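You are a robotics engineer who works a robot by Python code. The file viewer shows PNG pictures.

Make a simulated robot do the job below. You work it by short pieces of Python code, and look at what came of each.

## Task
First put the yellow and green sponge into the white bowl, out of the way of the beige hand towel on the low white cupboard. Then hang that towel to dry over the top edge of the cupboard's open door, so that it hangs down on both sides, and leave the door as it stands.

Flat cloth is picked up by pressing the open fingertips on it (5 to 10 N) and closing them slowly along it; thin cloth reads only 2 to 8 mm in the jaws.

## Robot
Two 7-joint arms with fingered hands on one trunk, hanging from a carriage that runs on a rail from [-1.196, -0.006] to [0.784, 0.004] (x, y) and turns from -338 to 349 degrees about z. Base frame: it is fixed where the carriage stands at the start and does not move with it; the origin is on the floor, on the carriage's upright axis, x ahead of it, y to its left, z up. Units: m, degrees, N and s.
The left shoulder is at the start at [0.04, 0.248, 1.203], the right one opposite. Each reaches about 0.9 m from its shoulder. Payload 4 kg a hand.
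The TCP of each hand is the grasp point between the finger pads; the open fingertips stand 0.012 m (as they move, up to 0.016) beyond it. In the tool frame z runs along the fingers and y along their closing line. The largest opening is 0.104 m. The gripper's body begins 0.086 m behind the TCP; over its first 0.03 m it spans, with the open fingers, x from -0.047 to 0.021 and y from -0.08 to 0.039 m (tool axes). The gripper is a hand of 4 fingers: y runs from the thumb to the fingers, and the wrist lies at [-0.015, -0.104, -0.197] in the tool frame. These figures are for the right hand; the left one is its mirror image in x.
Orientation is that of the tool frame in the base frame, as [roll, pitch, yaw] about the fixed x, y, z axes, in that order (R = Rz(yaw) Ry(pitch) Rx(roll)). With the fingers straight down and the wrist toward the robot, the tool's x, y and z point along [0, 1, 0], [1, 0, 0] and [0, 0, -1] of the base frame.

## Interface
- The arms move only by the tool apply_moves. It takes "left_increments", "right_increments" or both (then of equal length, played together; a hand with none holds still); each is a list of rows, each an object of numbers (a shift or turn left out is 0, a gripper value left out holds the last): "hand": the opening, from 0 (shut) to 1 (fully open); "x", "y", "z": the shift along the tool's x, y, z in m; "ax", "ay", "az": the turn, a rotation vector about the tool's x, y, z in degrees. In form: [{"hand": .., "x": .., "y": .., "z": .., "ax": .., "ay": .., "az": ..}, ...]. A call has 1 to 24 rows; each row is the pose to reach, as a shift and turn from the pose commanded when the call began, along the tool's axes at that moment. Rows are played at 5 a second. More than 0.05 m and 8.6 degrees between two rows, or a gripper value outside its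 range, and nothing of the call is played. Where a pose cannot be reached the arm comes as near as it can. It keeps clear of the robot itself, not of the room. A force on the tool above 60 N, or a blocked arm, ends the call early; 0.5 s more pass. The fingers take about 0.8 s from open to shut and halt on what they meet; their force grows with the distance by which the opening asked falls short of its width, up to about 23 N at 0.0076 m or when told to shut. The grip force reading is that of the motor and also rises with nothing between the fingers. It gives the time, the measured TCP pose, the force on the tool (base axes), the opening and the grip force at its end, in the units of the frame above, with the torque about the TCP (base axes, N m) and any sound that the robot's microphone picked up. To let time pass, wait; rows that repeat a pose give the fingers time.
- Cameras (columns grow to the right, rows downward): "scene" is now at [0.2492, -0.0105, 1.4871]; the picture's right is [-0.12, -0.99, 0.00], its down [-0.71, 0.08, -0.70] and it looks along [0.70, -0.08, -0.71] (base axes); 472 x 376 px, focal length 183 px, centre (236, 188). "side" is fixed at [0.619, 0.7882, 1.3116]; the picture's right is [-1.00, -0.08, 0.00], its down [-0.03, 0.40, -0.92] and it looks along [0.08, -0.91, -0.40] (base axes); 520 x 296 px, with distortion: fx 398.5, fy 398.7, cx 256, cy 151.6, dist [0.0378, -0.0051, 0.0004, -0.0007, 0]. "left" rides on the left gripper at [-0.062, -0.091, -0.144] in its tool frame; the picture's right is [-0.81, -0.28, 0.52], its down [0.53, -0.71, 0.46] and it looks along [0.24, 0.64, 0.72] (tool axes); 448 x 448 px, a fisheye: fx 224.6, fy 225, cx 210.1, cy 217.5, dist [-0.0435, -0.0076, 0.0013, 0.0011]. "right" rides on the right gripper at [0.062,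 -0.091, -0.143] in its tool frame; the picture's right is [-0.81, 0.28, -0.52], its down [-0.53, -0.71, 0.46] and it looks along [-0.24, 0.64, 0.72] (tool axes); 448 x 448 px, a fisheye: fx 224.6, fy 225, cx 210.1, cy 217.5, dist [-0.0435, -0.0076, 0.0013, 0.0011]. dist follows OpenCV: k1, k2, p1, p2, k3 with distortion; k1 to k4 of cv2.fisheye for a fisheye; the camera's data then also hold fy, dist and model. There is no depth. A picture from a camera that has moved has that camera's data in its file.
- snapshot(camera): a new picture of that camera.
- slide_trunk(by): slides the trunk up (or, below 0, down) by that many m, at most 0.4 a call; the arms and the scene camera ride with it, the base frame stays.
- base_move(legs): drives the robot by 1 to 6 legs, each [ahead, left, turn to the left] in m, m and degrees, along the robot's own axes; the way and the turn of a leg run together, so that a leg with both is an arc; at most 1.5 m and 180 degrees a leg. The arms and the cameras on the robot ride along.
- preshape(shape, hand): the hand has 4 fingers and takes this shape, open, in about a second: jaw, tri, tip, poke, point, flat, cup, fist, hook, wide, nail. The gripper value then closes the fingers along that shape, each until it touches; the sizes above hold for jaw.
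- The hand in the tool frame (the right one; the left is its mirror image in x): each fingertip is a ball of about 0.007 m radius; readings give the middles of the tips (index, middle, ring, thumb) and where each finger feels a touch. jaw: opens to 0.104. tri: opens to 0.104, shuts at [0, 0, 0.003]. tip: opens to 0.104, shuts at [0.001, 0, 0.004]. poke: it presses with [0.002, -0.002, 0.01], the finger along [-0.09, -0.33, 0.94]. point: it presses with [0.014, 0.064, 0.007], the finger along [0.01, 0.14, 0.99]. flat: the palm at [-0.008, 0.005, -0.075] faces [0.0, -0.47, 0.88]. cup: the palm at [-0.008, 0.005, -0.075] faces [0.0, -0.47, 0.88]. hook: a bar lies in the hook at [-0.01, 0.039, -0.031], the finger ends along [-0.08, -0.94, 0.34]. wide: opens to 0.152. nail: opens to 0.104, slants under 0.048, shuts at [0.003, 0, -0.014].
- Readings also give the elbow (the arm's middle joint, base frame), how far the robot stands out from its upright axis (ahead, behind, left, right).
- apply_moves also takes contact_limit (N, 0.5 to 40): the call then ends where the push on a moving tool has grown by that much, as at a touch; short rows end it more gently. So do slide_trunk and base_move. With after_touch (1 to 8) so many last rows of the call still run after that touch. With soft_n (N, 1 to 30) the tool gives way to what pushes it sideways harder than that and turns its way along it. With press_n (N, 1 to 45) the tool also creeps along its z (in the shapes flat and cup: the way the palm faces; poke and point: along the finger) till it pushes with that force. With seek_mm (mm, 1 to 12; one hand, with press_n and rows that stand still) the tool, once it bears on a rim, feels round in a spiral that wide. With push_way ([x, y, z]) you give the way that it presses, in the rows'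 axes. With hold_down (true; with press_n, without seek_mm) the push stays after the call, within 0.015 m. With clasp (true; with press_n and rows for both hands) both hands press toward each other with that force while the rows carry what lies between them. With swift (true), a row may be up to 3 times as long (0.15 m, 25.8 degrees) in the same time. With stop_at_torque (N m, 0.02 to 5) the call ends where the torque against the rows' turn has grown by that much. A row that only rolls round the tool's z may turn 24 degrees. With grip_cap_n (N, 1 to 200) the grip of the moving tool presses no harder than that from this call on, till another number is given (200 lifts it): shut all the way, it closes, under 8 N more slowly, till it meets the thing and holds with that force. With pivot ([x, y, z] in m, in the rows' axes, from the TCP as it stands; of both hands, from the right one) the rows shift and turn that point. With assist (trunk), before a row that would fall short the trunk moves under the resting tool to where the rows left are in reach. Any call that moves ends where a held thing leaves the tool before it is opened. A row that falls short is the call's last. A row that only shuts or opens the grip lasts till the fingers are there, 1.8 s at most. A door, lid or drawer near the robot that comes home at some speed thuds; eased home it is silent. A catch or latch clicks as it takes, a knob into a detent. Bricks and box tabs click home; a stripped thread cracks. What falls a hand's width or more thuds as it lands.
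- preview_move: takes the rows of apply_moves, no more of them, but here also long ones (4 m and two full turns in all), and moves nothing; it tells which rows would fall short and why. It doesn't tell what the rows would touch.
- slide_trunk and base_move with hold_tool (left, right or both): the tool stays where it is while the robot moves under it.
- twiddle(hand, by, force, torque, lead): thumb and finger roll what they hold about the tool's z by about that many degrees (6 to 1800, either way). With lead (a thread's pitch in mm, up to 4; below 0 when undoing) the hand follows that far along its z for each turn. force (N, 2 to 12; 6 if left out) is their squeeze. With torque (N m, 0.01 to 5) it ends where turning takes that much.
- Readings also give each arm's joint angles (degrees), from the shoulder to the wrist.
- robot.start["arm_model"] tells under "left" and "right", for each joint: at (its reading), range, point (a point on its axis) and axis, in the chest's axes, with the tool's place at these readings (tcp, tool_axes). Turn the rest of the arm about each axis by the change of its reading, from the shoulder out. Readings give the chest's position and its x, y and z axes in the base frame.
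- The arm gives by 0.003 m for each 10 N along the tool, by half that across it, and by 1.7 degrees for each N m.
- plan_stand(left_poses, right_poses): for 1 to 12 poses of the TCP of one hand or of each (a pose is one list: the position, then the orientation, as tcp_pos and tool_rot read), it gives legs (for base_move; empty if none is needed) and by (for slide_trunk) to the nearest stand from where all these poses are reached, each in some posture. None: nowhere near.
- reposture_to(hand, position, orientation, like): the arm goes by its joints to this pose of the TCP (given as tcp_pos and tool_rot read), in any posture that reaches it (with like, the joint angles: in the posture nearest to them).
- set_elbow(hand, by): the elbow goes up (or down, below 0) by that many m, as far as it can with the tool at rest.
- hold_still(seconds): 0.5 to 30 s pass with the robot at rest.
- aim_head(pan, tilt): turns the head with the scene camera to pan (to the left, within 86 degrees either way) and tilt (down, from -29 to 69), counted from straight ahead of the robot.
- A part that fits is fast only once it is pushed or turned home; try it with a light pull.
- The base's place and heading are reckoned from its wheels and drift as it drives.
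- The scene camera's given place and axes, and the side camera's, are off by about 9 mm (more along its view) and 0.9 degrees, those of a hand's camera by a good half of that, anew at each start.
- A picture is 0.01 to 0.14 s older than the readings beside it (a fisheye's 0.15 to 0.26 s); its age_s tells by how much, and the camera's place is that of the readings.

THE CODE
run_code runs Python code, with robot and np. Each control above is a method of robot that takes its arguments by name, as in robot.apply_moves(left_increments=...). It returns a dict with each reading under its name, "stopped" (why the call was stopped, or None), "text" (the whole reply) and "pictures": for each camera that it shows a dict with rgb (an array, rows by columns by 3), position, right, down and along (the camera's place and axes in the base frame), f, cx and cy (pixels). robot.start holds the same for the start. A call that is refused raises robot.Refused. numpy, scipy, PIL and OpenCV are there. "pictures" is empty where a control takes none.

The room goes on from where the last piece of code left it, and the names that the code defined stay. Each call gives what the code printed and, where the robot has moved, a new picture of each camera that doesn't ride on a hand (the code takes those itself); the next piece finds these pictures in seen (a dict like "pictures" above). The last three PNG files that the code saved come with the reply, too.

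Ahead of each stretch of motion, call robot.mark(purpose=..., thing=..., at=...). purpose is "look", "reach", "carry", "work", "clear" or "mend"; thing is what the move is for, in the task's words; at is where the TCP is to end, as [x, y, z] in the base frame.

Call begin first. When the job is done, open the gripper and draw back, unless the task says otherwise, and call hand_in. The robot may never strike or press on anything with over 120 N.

Request:
begin()

```text
The code runs in /workdir/runs/start0.
t: 0.0
left_tcp_pos: [0.478, 0.2032, 1.0693]
left_tool_rot: [180.0, 0.1, 90.0]
left_ft_force: [0.5, 0.1, -0.2]
left_ft_torque: [-0.02, 0.02, 0.02]
left_finger_gap: 0.1036
left_grip_force: 0.0
left_shape: jaw
left_fingertips: [[-0.0063, 0.0579, 0.0021], [0.0106, 0.0594, 0.0044], [0.0283, 0.0599, -0.0002], [0.0001, -0.0589, 0.0022]]
left_joint angles: [39.9, 33.3, -21.3, 130.3, 35.7, -115.0, 40.4]
left_elbow: [0.2394, 0.4186, 1.0072]
right_tcp_pos: [0.5299, -0.3344, 1.0119]
right_tool_rot: [-180.0, 0.0, 90.0]
right_ft_force: [-0.5, -0.3, 0.0]
right_ft_torque: [-0.01, 0.02, 0.01]
right_finger_gap: 0.1034
right_grip_force: 0.2
right_shape: jaw
right_fingertips: [[0.0053, 0.0577, 0.0028], [-0.0111, 0.059, 0.0047], [-0.0282, 0.0592, -0.0005], [-0.0004, -0.0588, 0.0022]]
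right_joint angles: [28.5, 56.6, -15.3, 118.5, 49.3, -86.7, 31.8]
right_elbow: [0.1532, -0.516, 1.0547]
trunk travel left (down, up): [-0.325, 0.438]
robot x, y, heading: [0.0008, 0.001, -0.2]
stands out: [0.606, 0.094, 0.494, 0.598]
chest position: [-0.0, -0.0004, 1.2031]
chest axes: [[1.0, 0.0, 0.0], [0.0, 1.0, 0.0], [0.0, 0.0, 1.0]]
head pan, tilt: [-6.8, 45.5]
at 0 s; pictures: scene, side
```

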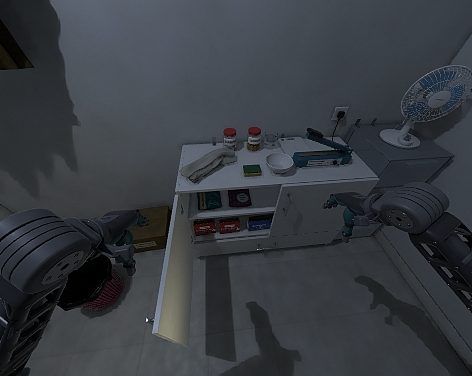

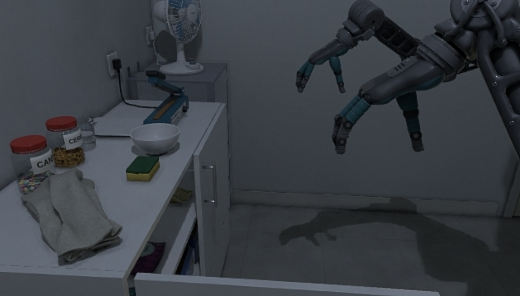

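```python
import numpy as np, cv2
from PIL import Image
print(robot.start.keys())
for k,v in robot.start['pictures'].items():
    print(k,{a:(b if a!='rgb' else b.shape) for a,b in v.items()})
print(robot.start['arm_model'])
def up(p,name,box=None,s=3,g=0.7):
    im=p['rgb']
    if box: im=im[box[1]:box[3],box[0]:box[2]]
    im=(255*(im/255.)**g).astype(np.uint8)
    im=cv2.resize(im,None,fx=s,fy=s,interpolation=cv2.INTER_CUBIC)
    Image.fromarray(im).save(name)
P0=robot.start['pictures']
up(P0['scene'],'a.png',(130,110,390,360),5)
up(P0['side'],'b.png',None,3)
```

```text
dict_keys(['stopped', 'text', 't', 'left_tcp_pos', 'left_tool_rot', 'left_ft_force', 'left_ft_torque', 'left_finger_gap', 'left_grip_force', 'left_shape', 'left_fingertips', 'left_joint angles', 'left_elbow', 'right_tcp_pos', 'right_tool_rot', 'right_ft_force', 'right_ft_torque', 'right_finger_gap', 'right_grip_force', 'right_shape', 'right_fingertips', 'right_joint angles', 'right_elbow', 'trunk travel left (down, up)', 'robot x, y, heading', 'stands out', 'chest position', 'chest axes', 'head pan, tilt', 'pictures', 'arm_model'])
scene {'position': array([ 0.2492, -0.0105,  1.4871]), 'right': array([-0.1177, -0.993 ,  0.    ]), 'down': array([-0.7087,  0.084 , -0.7005]), 'along': array([ 0.6957, -0.0825, -0.7136]), 'f': 183.1, 'cx': 236.0, 'cy': 188.0, 'age_s': 0.03, 'rgb': (376, 472, 3)}
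right {'position': array([ 0.4391, -0.2729,  1.153 ]), 'right': array([ 0.2748, -0.8103,  0.5175]), 'down': array([-0.7131, -0.5327, -0.4556]), 'along': array([ 0.6449, -0.2439, -0.7243]), 'f': 224.6, 'cx': 210.1, 'cy': 217.5, 'fy': 225.0, 'dist': array([-0.0435, -0.0076,  0.0013,  0.0011]), 'model': 'fisheye', 'age_s': 0.241, 'rgb': (448, 448, 3)}
left {'position': array([0.386 , 0.1399, 1.2133]), 'right': array([-0.2751, -0.8106, -0.517 ]), 'down': array([-0.7129,  0.5328, -0.456 ]), 'along': array([ 0.6451,  0.2432, -0.7244]), 'f': 224.6, 'cx': 210.1, 'cy': 217.5, 'fy': 225.0, 'dist': array([-0.0435, -0.0076,  0.0013,  0.0011]), 'model': 'fisheye', 'age_s': 0.195, 'rgb': (448, 448, 3)}
side {'position': array([0.619 , 0.7882, 1.3116]), 'right': array([-0.9965, -0.0838,  0.    ]), 'down': array([-0.0338,  0.4018, -0.9151]), 'along': array([ 0.0767, -0.9119, -0.4032]), 'f': 398.5, 'cx': 256.0, 'cy': 151.6, 'fy': 398.7, 'dist': array([ 0.0378, -0.0051,  0.0004, -0.0007,  0.    ]), 'model': 'radial', 'age_s': 0.126, 'rgb': (296, 520, 3)}
{'left': {'at': [39.86, 33.31, -21.32, 130.28, 35.73, -115.02, 40.37], 'range': [[-66.0, 170.0], [-23.0, 147.0], [-147.0, 147.0], [2.0, 144.0], [-164.0, 164.0], [-115.0, 115.0], [-172.0, 172.0]], 'point': [[0.04, 0.1765, 0.0], [0.04, 0.2483, 0.0], [0.0921, 0.3017, -0.0624], [0.2397, 0.4171, -0.1945], [0.3024, 0.358, -0.116], [0.3734, 0.2177, 0.0641], [0.4065, 0.2177, 0.0202]], 'axis': [[0.0, -1.0, 0.0], [0.7676, 0.0, 0.6409], [-0.5356, -0.5492, 0.6415], [0.0488, -0.7785, -0.6257], [-0.2969, 0.5869, -0.7533], [-0.5173, -0.7619, -0.3897], [-0.6018, 0.0, 0.7986]], 'slides': [False, False, False, False, False, False, False], 'tcp': [0.4778, 0.2027, -0.1332], 'tool_axes': [[0.0, 1.0, 0.0], [1.0, 0.0, 0.0], [0.0, 0.0, -1.0]]}, 'right': {'at': [28.51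, 56.6, -15.34, 118.5, 49.34, -86.73, 31.78], 'range': [[-66.0, 170.0], [-23.0, 147.0], [-147.0, 147.0], [2.0, 144.0], [-164.0, 164.0], [-115.0, 115.0], [-172.0, 172.0]], 'point': [[0.04, -0.1765, 0.0], [0.04, -0.2483, 0.0], [0.0656, -0.3295, -0.0471], [0.1546, -0.5147, -0.1488], [0.2557, -0.4759, -0.1056], [0.4259, -0.3501, 0.0055], [0.459, -0.3501, -0.0385]], 'axis': [[0.0, -1.0, 0.0], [-0.8787, 0.0, -0.4773], [0.2628, -0.8348, -0.4838], [-0.1519, -0.5309, 0.8337], [0.712, 0.5263, 0.4649], [0.4211, -0.8498, 0.3171], [0.6016, 0.0001, -0.7988]], 'slides': [False, False, False, False, False, False, False], 'tcp': [0.5303, -0.3351, -0.1918], 'tool_axes': [[-0.0005, 1.0, -0.0002], [1.0, 0.0005, -0.0002], [-0.0002, -0.0002, -1.0]]}}
at 0 s; pictures: a.png, b.png
```

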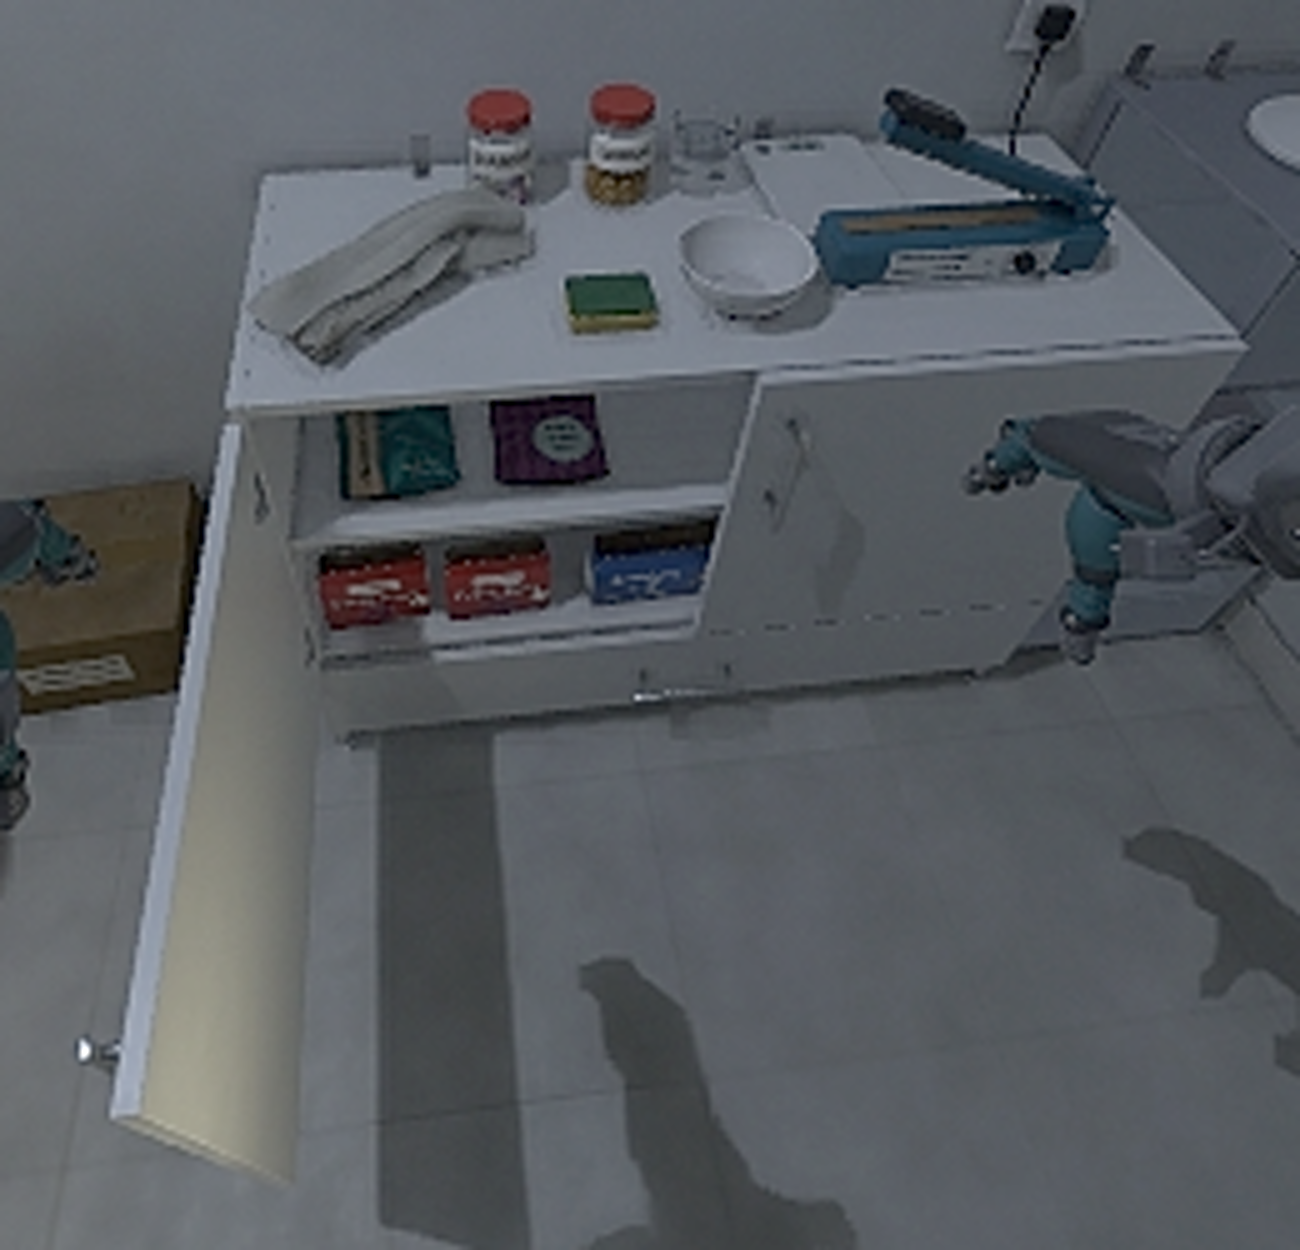

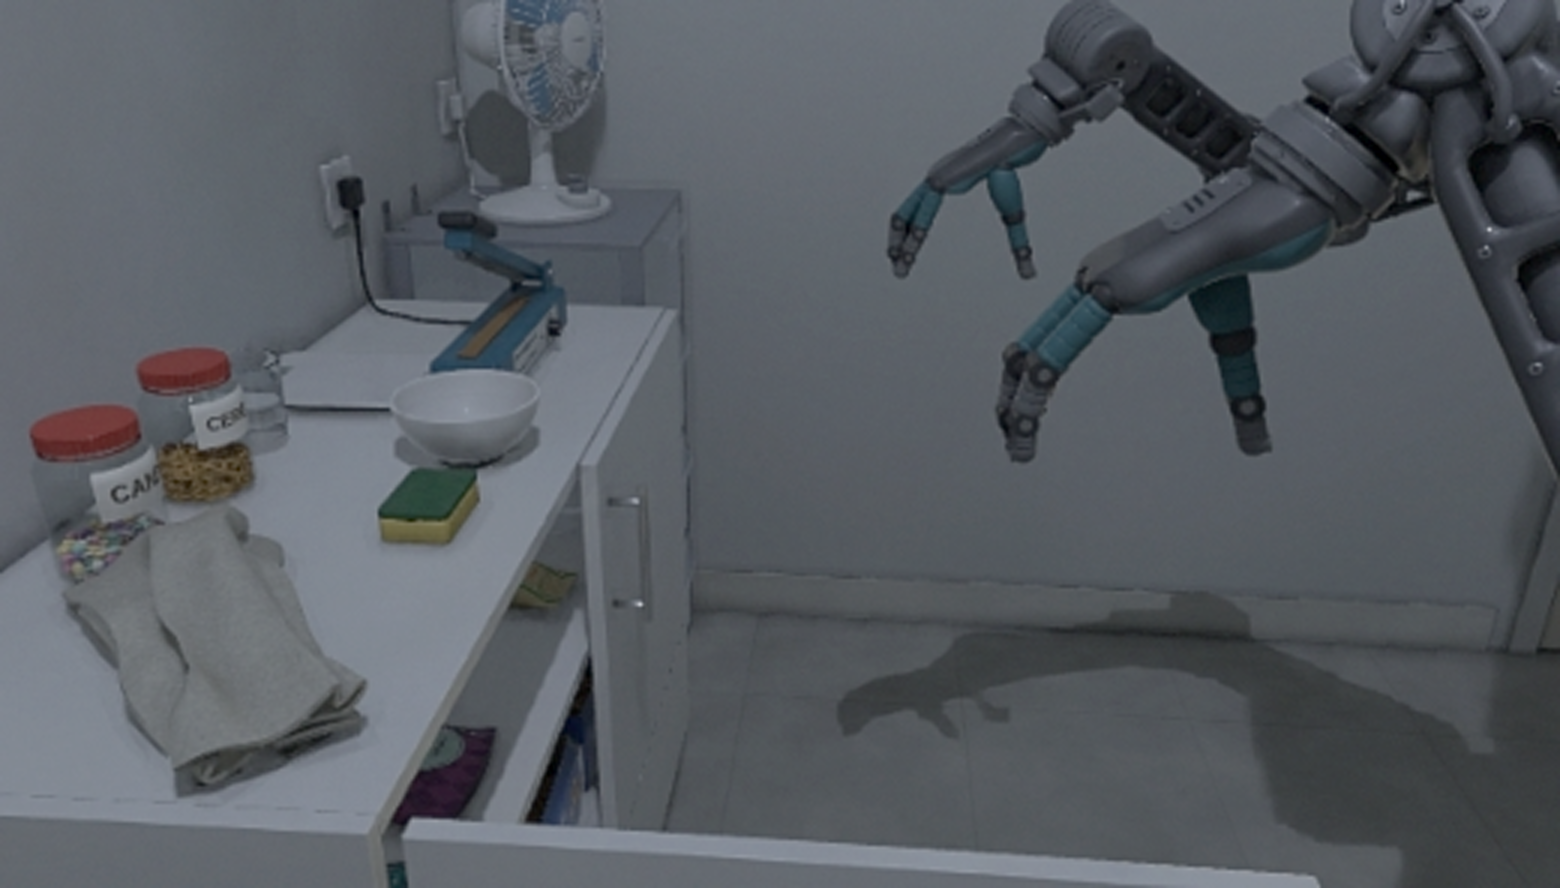

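```python
def ray(p,u,v):
    f=p['f']; fy=p.get('fy',f)
    K=np.array([[f,0,p['cx']],[0,fy,p['cy']],[0,0,1.]])
    pt=np.array([[[u,v]]],float)
    m=p.get('model')
    if m=='fisheye':
        xy=cv2.fisheye.undistortPoints(pt,K,np.array(p['dist'],float))[0,0]
    elif m=='radial':
        xy=cv2.undistortPoints(pt,K,np.array(p['dist'],float))[0,0]
    else: xy=np.array([(u-p['cx'])/f,(v-p['cy'])/fy])
    d=xy[0]*np.array(p['right'])+xy[1]*np.array(p['down'])+np.array(p['along'])
    return np.array(p['position']),d/np.linalg.norm(d)
def proj(p,X):
    X=np.atleast_2d(np.array(X,float))-p['position']
    c=np.stack([X@p['right'],X@p['down'],X@p['along']],1)
    f=p['f']; fy=p.get('fy',f)
    K=np.array([[f,0,p['cx']],[0,fy,p['cy']],[0,0,1.]])
    m=p.get('model')
    if m=='fisheye':
        r=np.hypot(c[:,0],c[:,1]); th=np.arctan2(r,c[:,2]); k=p['dist']
        td=th*(1+k[0]*th**2+k[1]*th**4+k[2]*th**6+k[3]*th**8)
        return np.stack([p['cx']+f*td*c[:,0]/r,p['cy']+fy*td*c[:,1]/r],1)
    d=np.array(p['dist'],float) if m=='radial' else np.zeros(5)
    return cv2.projectPoints(c.reshape(-1,1,3),np.zeros(3),np.zeros(3),K,d)[0][:,0]
def tri(*obs):
    A=np.zeros((3,3));b=np.zeros(3);R=[]
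    for p,u,v in obs:
        o,d=ray(p,u,v);M=np.eye(3)-np.outer(d,d);A+=M;b+=M@o;R.append((o,M))
    X=np.linalg.solve(A,b)
    return X.round(4),[round(float(np.linalg.norm(M@(X-o))),4) for o,M in R]
def onz(p,u,v,z):
    o,d=ray(p,u,v);return (o+d*(z-o[2])/d[2]).round(4)
S=P0['scene'];D=P0['side']
def sc(x,y):return (S,130+(x+.5)/5-.5,110+(y+.5)/5-.5)
def sd(x,y):return (D,(x+.5)/3-.5,(y+.5)/3-.5)
for n,a,b in [('cup FL',(226,408),(374,832)),('cup FR',(1238,338),(665,309)),('door hinge top',(231,426),(408,822)),('door tip',(123,1114),(1317,880)),
 ('sponge top c',(610,294),(428,494)),('bowl rim c',(748,256),(466,397)),('jar1',(499,104),(85,422)),('jar2',(622,99),(184,362)),('rdoor top',(760,378),(590,464)),('towel corner',(324,365),(362,722)),('towel corner2',(247,309),(178,775))]:
    print(n,tri(sc(*a),sd(*b)))
up(P0['left'],'a.png',None,2.5);up(P0['right'],'b.png',None,2.5)
up(D,'c.png',(0,110,200,290),7)
```

```text
cup FL (array([0.9154, 0.2245, 0.807 ]), [0.0079, 0.0079])
cup FR (array([ 0.9115, -0.8833,  0.8006]), [0.0014, 0.0014])
door hinge top (array([0.8946, 0.2169, 0.8065]), [0.0046, 0.0046])
door tip (array([0.3496, 0.2207, 0.8045]), [0.0018, 0.0018])
sponge top c (array([ 1.0224, -0.1894,  0.8327]), [0.0047, 0.0047])
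bowl rim c (array([ 1.0307, -0.3437,  0.8681]), [0.0023, 0.0023])
jar1 (array([ 1.2646, -0.091 ,  0.9378]), [0.0058, 0.0058])
jar2 (array([ 1.2623, -0.2411,  0.9373]), [0.0048, 0.0048])
rdoor top (array([ 0.9027, -0.3306,  0.8036]), [0.0037, 0.0037])
towel corner (array([0.9614, 0.1265, 0.8135]), [0.0072, 0.0072])
towel corner2 (array([1.0419, 0.2099, 0.8309]), [0.0073, 0.0073])
at 0 s; pictures: a.png, b.png, c.png
```

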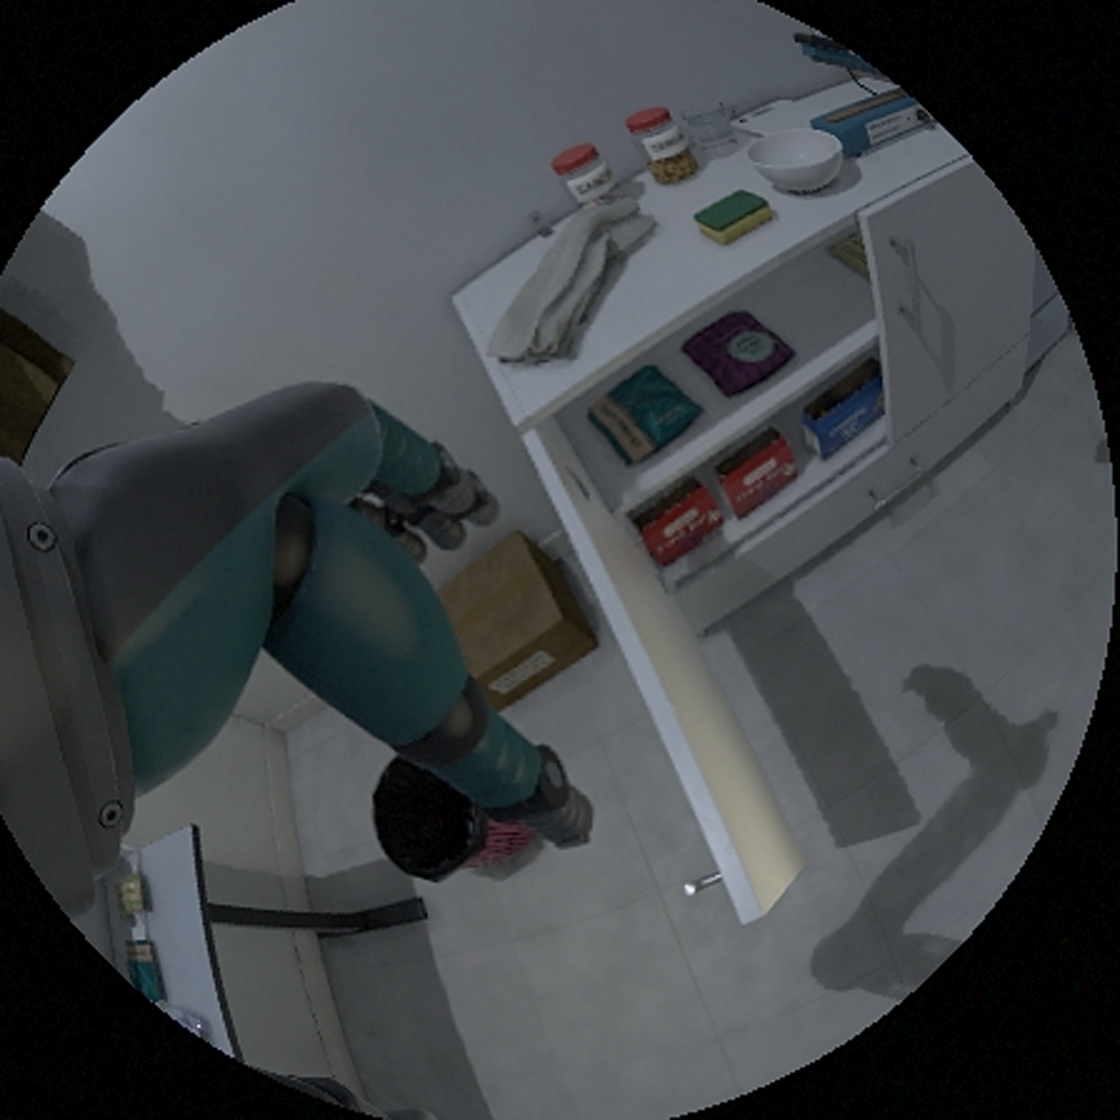

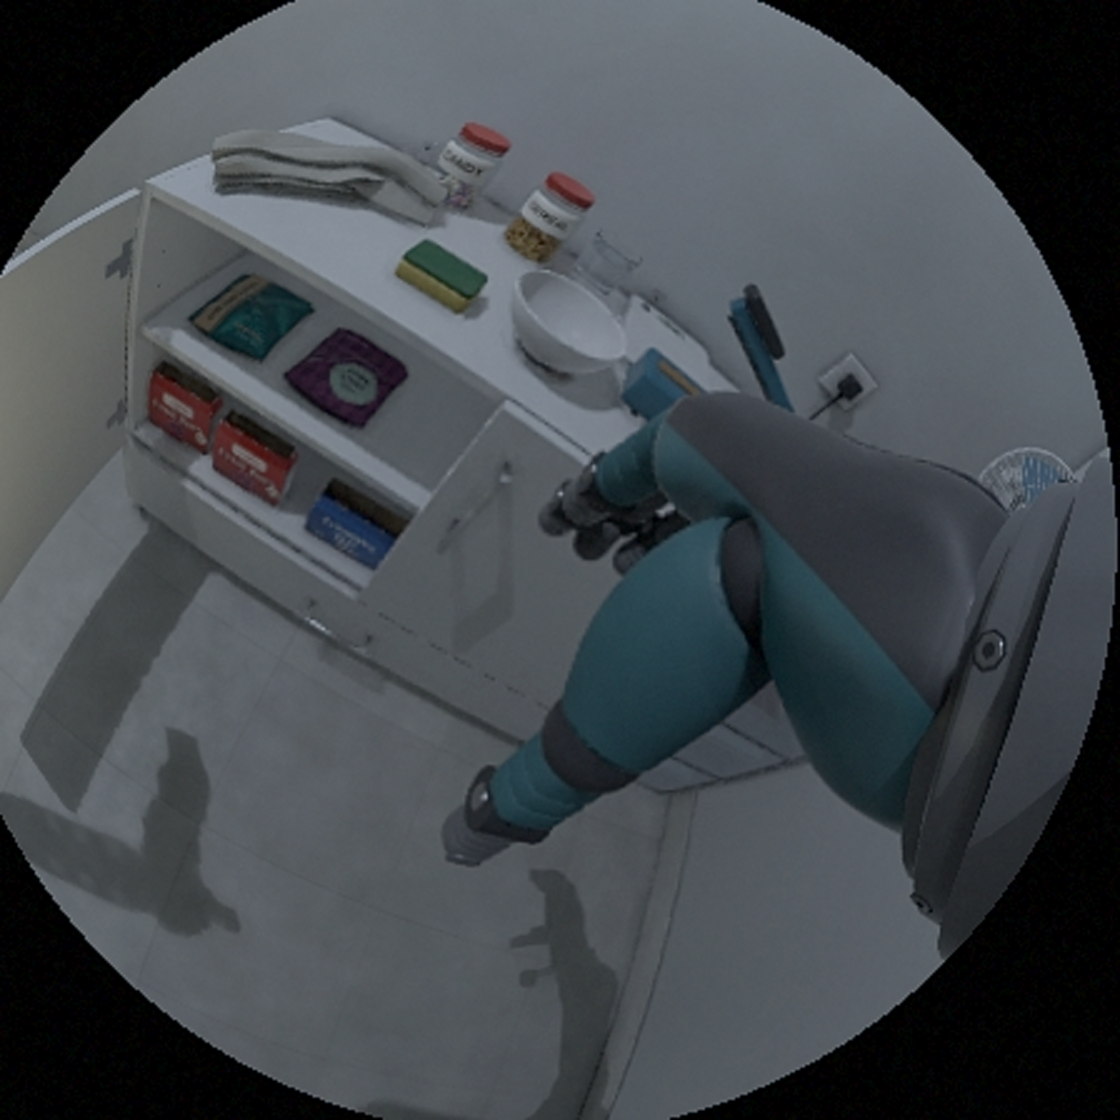

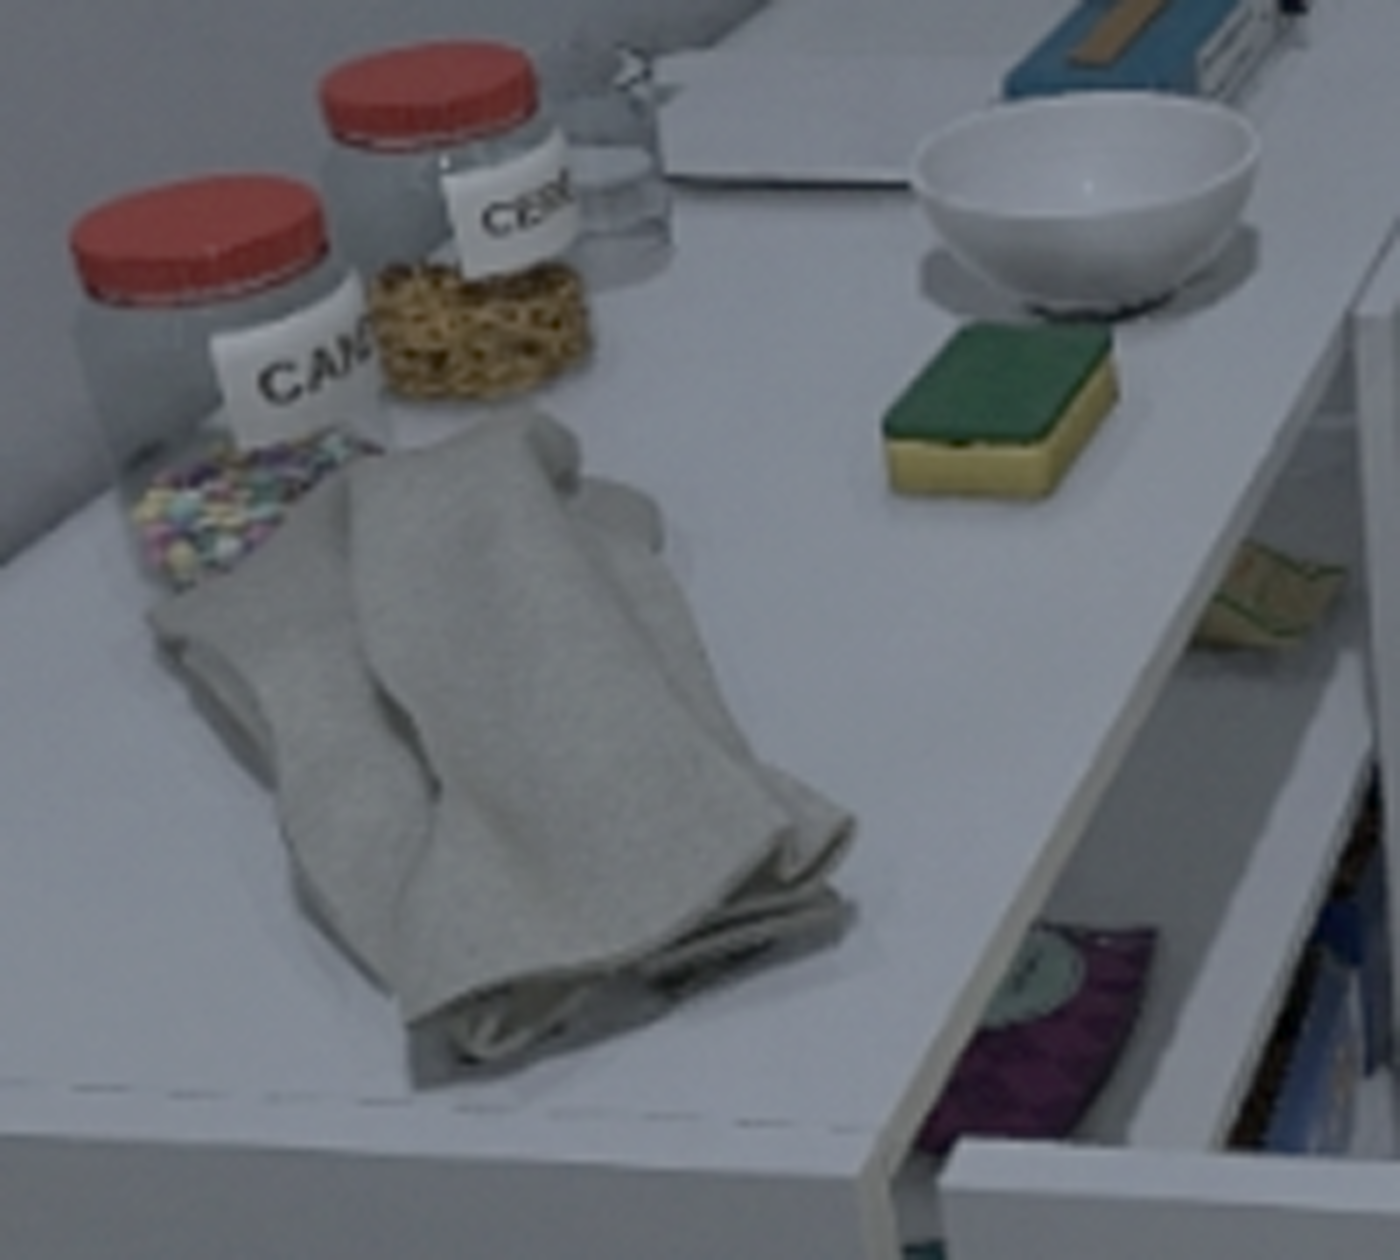

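```python
def snap(cam,n=1):
    ps=[robot.snapshot(camera=cam)['pictures'][cam] for i in range(n)]
    p=dict(ps[-1]); p['rgb']=np.mean([q['rgb'].astype(float) for q in ps],0)
    return p
def up(p,name,box=None,s=3,g=0.7,norm=True):
    im=p['rgb'].astype(np.float32)
    if box: im=im[box[1]:box[3],box[0]:box[2]]
    if norm: im=im*255/max(np.percentile(im,99.7),1)
    im=cv2.resize(im,None,fx=s,fy=s,interpolation=cv2.INTER_CUBIC)
    im=(255*(np.clip(im,0,255)/255.)**g).astype(np.uint8)
    Image.fromarray(im).save(name)
A0={c:snap(c,5) for c in ['scene','side','left','right']}
up(A0['scene'],'a.png',(168,120,298,200),11,1)
up(A0['left'],'b.png',(175,35,350,180),8,1)
up(A0['right'],'c.png',(50,40,260,170),7,1)
```

```text
at 0 s; pictures: a.png, b.png, c.png
```

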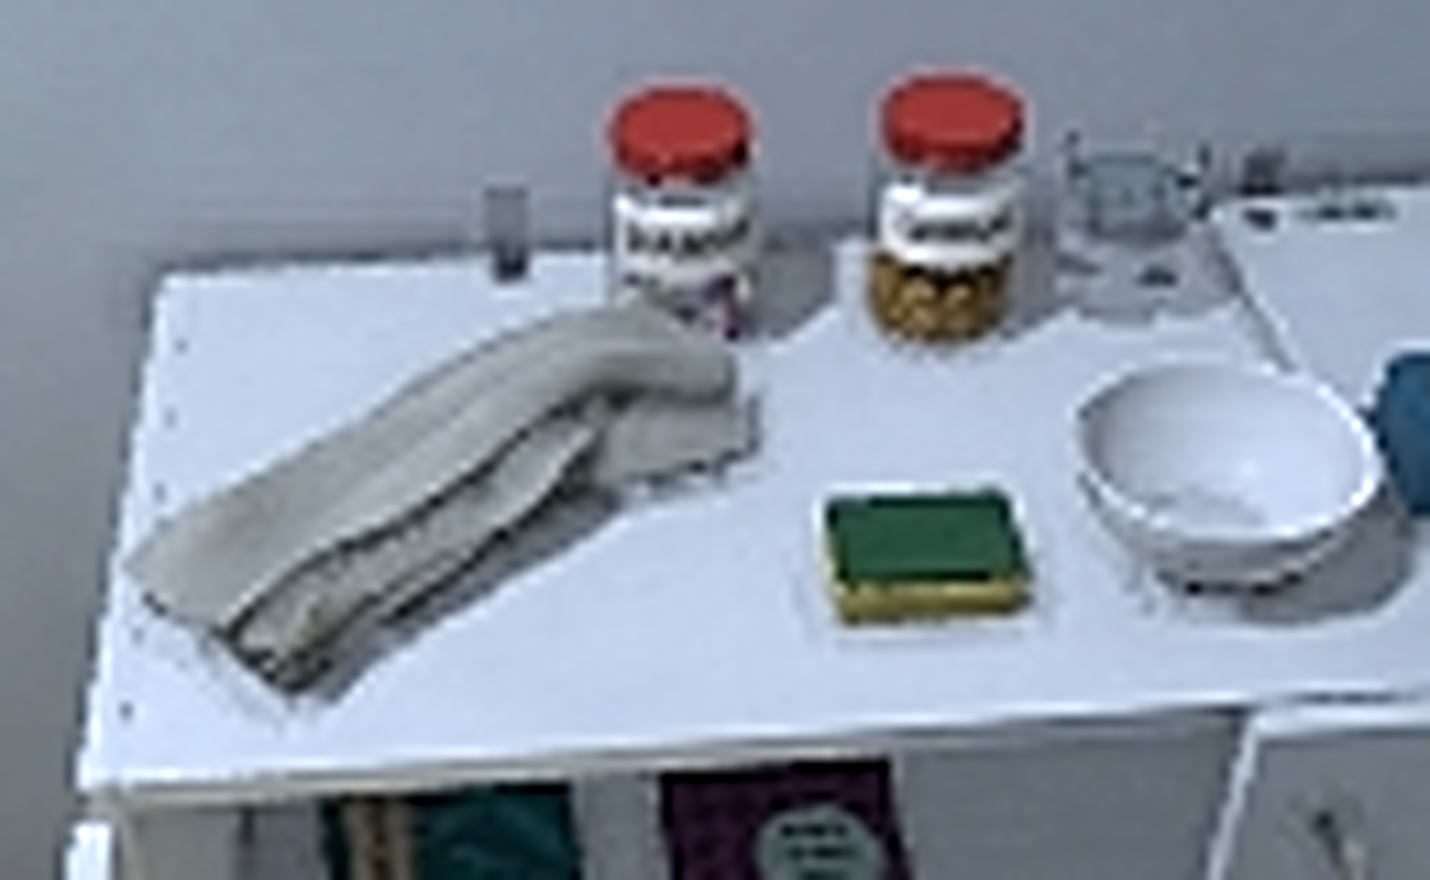

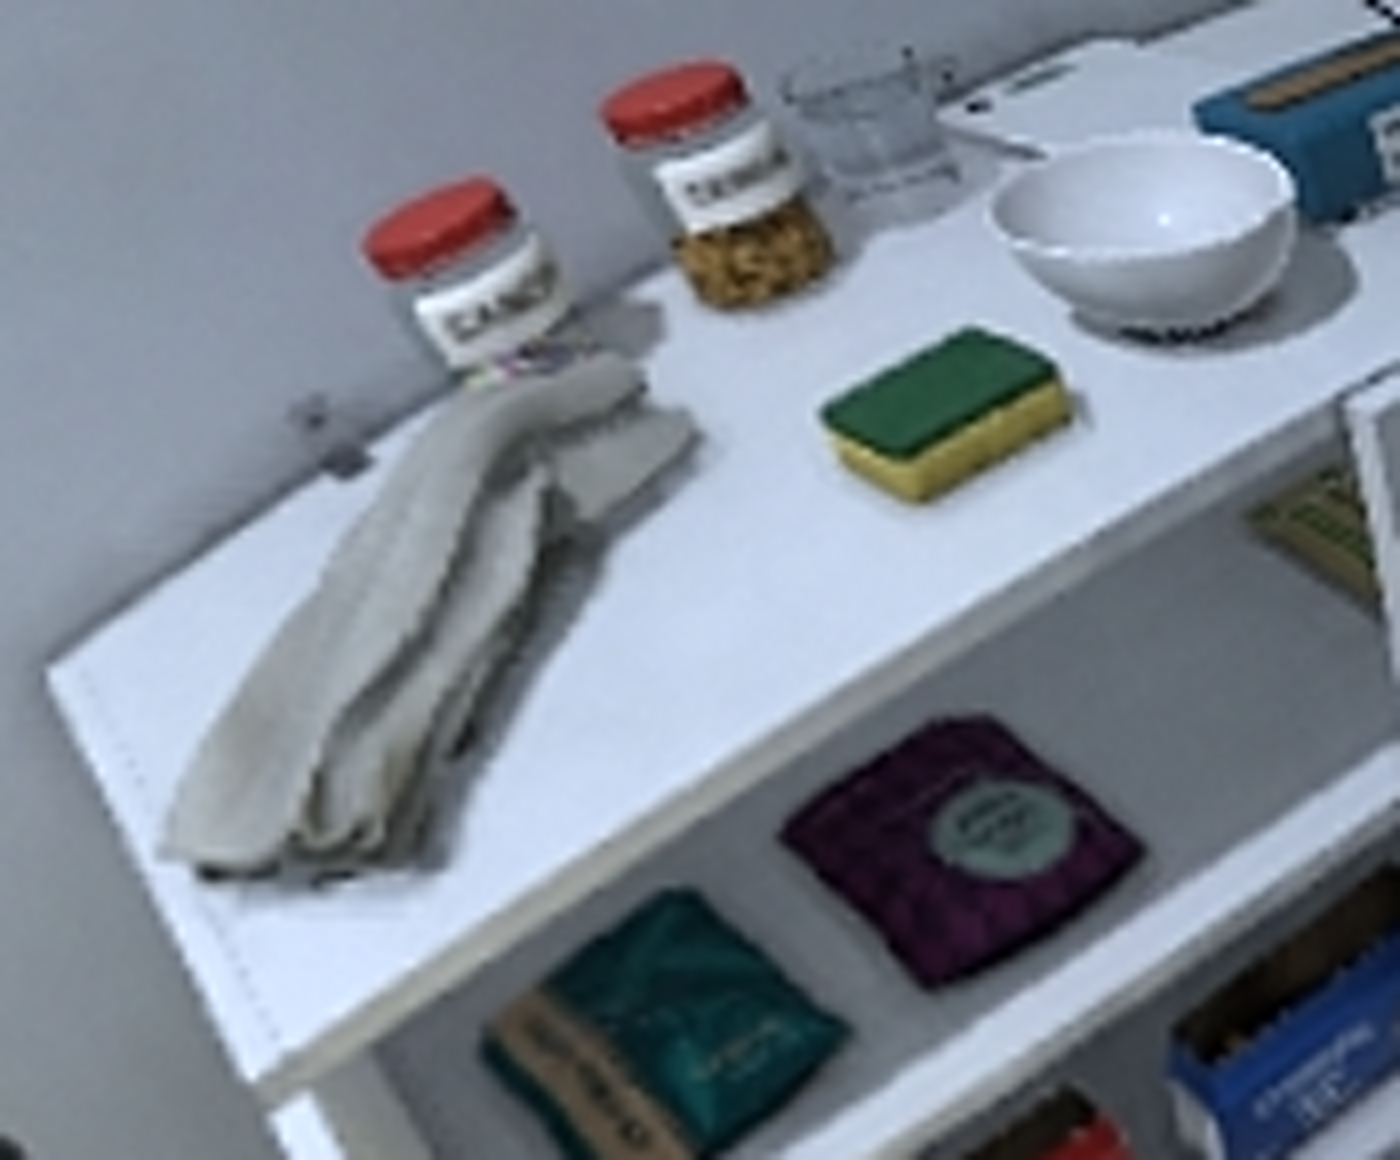

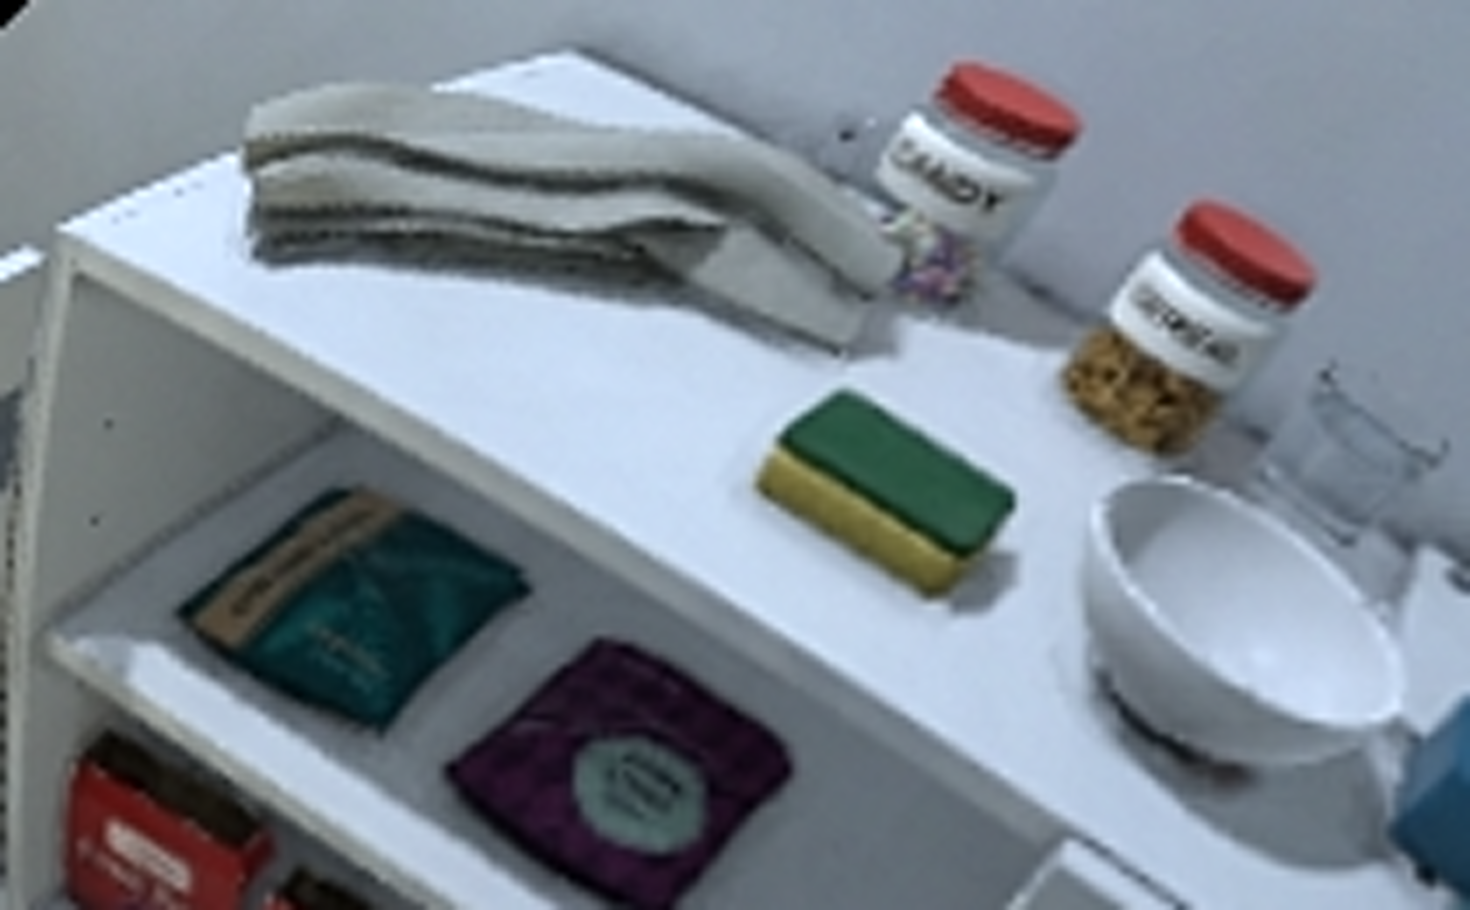

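```python
from scipy.optimize import least_squares
from scipy.spatial.transform import Rotation as Rot
def cv(x,y,x0,y0,s): return (x0+(x+.5)/s-.5,y0+(y+.5)/s-.5)
s11=lambda x,y:('scene',)+cv(x,y,168,120,11)
s5=lambda x,y:('scene',)+cv(x,y,130,110,5)
d3=lambda x,y:('side',)+cv(x,y,0,0,3)
d7=lambda x,y:('side',)+cv(x,y,0,110,7)
l8=lambda x,y:('left',)+cv(x,y,175,35,8)
l2=lambda x,y:('left',)+cv(x,y,0,0,2.5)
r7=lambda x,y:('right',)+cv(x,y,50,40,7)
r2=lambda x,y:('right',)+cv(x,y,0,0,2.5)
obs={
'cupFL':[s11(78,788),d7(862,1172),l8(252,1082),r7(58,232)],
'cupBL':[s11(162,274),l8(46,674),r7(572,50)],
'jar1':[s11(681,120),d7(197,222),l8(437,215),r7(1010,97)],
'jar2':[s11(952,109),d7(428,80),l8(672,93),r7(1247,241)],
'spTop':[s11(921,538),d7(999,383),l8(940,391),r7(896,472)],
'spFL':[s11(833,587),d7(1040,442),l8(902,461),r7(776,441)],
'spFR':[s11(1027,577),d7(1115,326),l8(1062,368),r7(962,560)],
'spBL':[s11(822,495),d7(880,430),l8(818,412),r7(843,386)],
'spBR':[s11(1005,488),d7(965,324),l8(972,325),r7(1020,494)],
'bowl':[s11(1228,449),d7(1085,154),l8(1142,195),r7(1246,602)],
'rdoor':[s11(1250,730),d7(1358,316),l8(1345,402),r7(1066,846)],
'dtipOut':[s5(111,1114),d3(1320,886),l2(743,923)],
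'dtipIn':[s5(135,1115),d3(1315,875),l2(761,916)],
'dhOut':[s11(72,828),d7(942,1188),l8(270,1110)],
'dhIn':[s11(108,825),d7(958,1140),l8(310,1092)],
'plug':[s5(1055,22),d3(350,192),r2(849,386)],
'cupFR':[s5(1238,338),d3(665,309)],
'dbot':[s5(294,1186),l2(804,866)],
}
cams=['scene','side','left','right']; names=list(obs)
def adj(p,x):
    q=dict(p);R=Rot.from_rotvec(x[3:]).as_matrix()
    q['position']=np.array(p['position'])+x[:3]
    for k in['right','down','along']:q[k]=R@np.array(p[k])
    return q
X0=np.array([tri(*[(A0[c],u,v) for c,u,v in obs[n]])[0] for n in names])
sig={'scene':(.006,.009),'side':(.006,.009),'left':(.0035,.0055),'right':(.0035,.0055)}
def res(x):
    C={c:adj(A0[c],x[6*i:6*i+6]) for i,c in enumerate(cams)};X=x[24:].reshape(-1,3);r=[]
    for n,P in zip(names,X):
        for c,u,v in obs[n]: r+=list((proj(C[c],P)[0]-[u,v])/.5)
    for i,c in enumerate(cams): r+=list(x[6*i:6*i+3]/sig[c][0])+list(x[6*i+3:6*i+6]/sig[c][1])
    z=[X[names.index(n),2] for n in['cupFL','cupBL','cupFR']]
    r+=[(z[0]-z[1])/.001,(z[0]-z[2])/.001,(X[names.index('dtipIn'),2]-X[names.index('dhIn'),2])/.001]
    return np.array(r)
sol=least_squares(res,np.r_[np.zeros(24),X0.ravel()],loss='soft_l1')
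print(np.std(sol.fun));print(sol.x[:24].reshape(4,6).round(4))
for n,P in zip(names,sol.x[24:].reshape(-1,3)):print(n,P.round(4))
C0={c:adj(A0[c],sol.x[6*i:6*i+6]) for i,c in enumerate(cams)}
def T(*o): return tri(*[(C0[c],u,v) for c,u,v in o])
print('towel top BL corner',T(s11(125,567),d7(408,1022),l8(160,853)))
print('towel top FL corner',T(s11(222,628),d7(788,830),l8(295,835),r7(246,140)))
print('towel top R corner',T(s11(730,345),d7(530,410),l8(630,362),r7(900,250)))
print('low R corner',T(s11(757,455),l8(697,435),r7(845,348)))
for n,o,z in[('bowlL',s11(1078,440),.868),('bowlR',s11(1382,460),.868),('bowlN',s11(1240,538),.868),('bowlF',s11(1220,362),.868)]:print(n,onz(C0[o[0]],o[1],o[2],z))
# top-down views
def ortho(p,z,x0=.85,x1=1.35,y0=-.45,y1=.3,s=1200):
    ys=np.arange(y1,y0,-1/s);xs=np.arange(x1,x0,-1/s)
    G=np.stack(np.meshgrid(xs,ys,indexing='ij'),-1).reshape(-1,2)
    uv=proj(p,np.c_[G,np.full(len(G),z)]).reshape(len(xs),len(ys),2).astype(np.float32)
    im=cv2.remap(p['rgb'].astype(np.float32),uv[...,0],uv[...,1],cv2.INTER_CUBIC)
    im=np.clip(im*255/np.percentile(im,99.5),0,255).astype(np.uint8).copy()
    for x in np.arange(np.ceil(x0*20)/20,x1,.05):
        r=int((x1-x)*s);cv2.line(im,(0,r),(im.shape[1],r),(255,255,0),1);cv2.putText(im,'%.2f'%x,(0,r-2),0,.4,(255,0,0),1)
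    for y in np.arange(np.ceil(y0*20)/20,y1,.05):
        c=int((y1-y)*s);cv2.line(im,(c,0),(c,im.shape[0]),(255,255,0),1);cv2.putText(im,'%.2f'%y,(c,12),0,.4,(255,0,0),1)
    return im
Image.fromarray(np.vstack([ortho(C0['scene'],.84),ortho(C0['side'],.84)])).save('a.png')
```

```text
0.5847385091628199
[[ 0.0028  0.0035 -0.0032 -0.0032  0.0099  0.0134]
 [-0.0019  0.0007  0.0046  0.0046  0.0009 -0.0003]
 [-0.0033 -0.0004 -0.0038  0.0011  0.0012 -0.0024]
 [ 0.0028 -0.0009  0.003   0.0001  0.0012 -0.0049]]
cupFL [0.9086 0.2319 0.8056]
cupBL [1.3413 0.236  0.8056]
jar1 [ 1.2495 -0.0735  0.9369]
jar2 [ 1.2476 -0.2212  0.937 ]
spTop [ 1.012  -0.1741  0.8347]
spFL [ 0.9809 -0.1288  0.8337]
spFR [ 0.9796 -0.2209  0.8361]
spBL [ 1.0421 -0.1279  0.8383]
spBR [ 1.0424 -0.2199  0.8395]
bowl [ 1.0214 -0.3241  0.8721]
rdoor [ 0.9043 -0.3178  0.8028]
dtipOut [0.3442 0.2277 0.8053]
dtipIn [0.3427 0.215  0.802 ]
dhOut [0.8878 0.2325 0.803 ]
dhIn [0.8894 0.2152 0.8022]
plug [ 1.3154 -0.785   0.9793]
cupFR [ 0.9053 -0.8565  0.8056]
dbot [0.3391 0.2189 0.2703]
towel top BL corner (array([1.0319, 0.2182, 0.8361]), [0.002, 0.0007, 0.0015])
towel top FL corner (array([0.9509, 0.1622, 0.8602]), [0.002, 0.0015, 0.0046, 0.0017])
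towel top R corner (array([ 1.1533, -0.0919,  0.8585]), [0.0003, 0.0015, 0.0062, 0.0052])
low R corner (array([ 1.1193, -0.1001,  0.8152]), [0.0046, 0.0035, 0.0022])
bowlL [ 1.0415 -0.2559  0.868 ]
bowlR [ 1.0107 -0.4022  0.868 ]
bowlN [ 0.9593 -0.316   0.868 ]
bowlF [ 1.0996 -0.3443  0.868 ]
at 0 s; pictures: a.png
```

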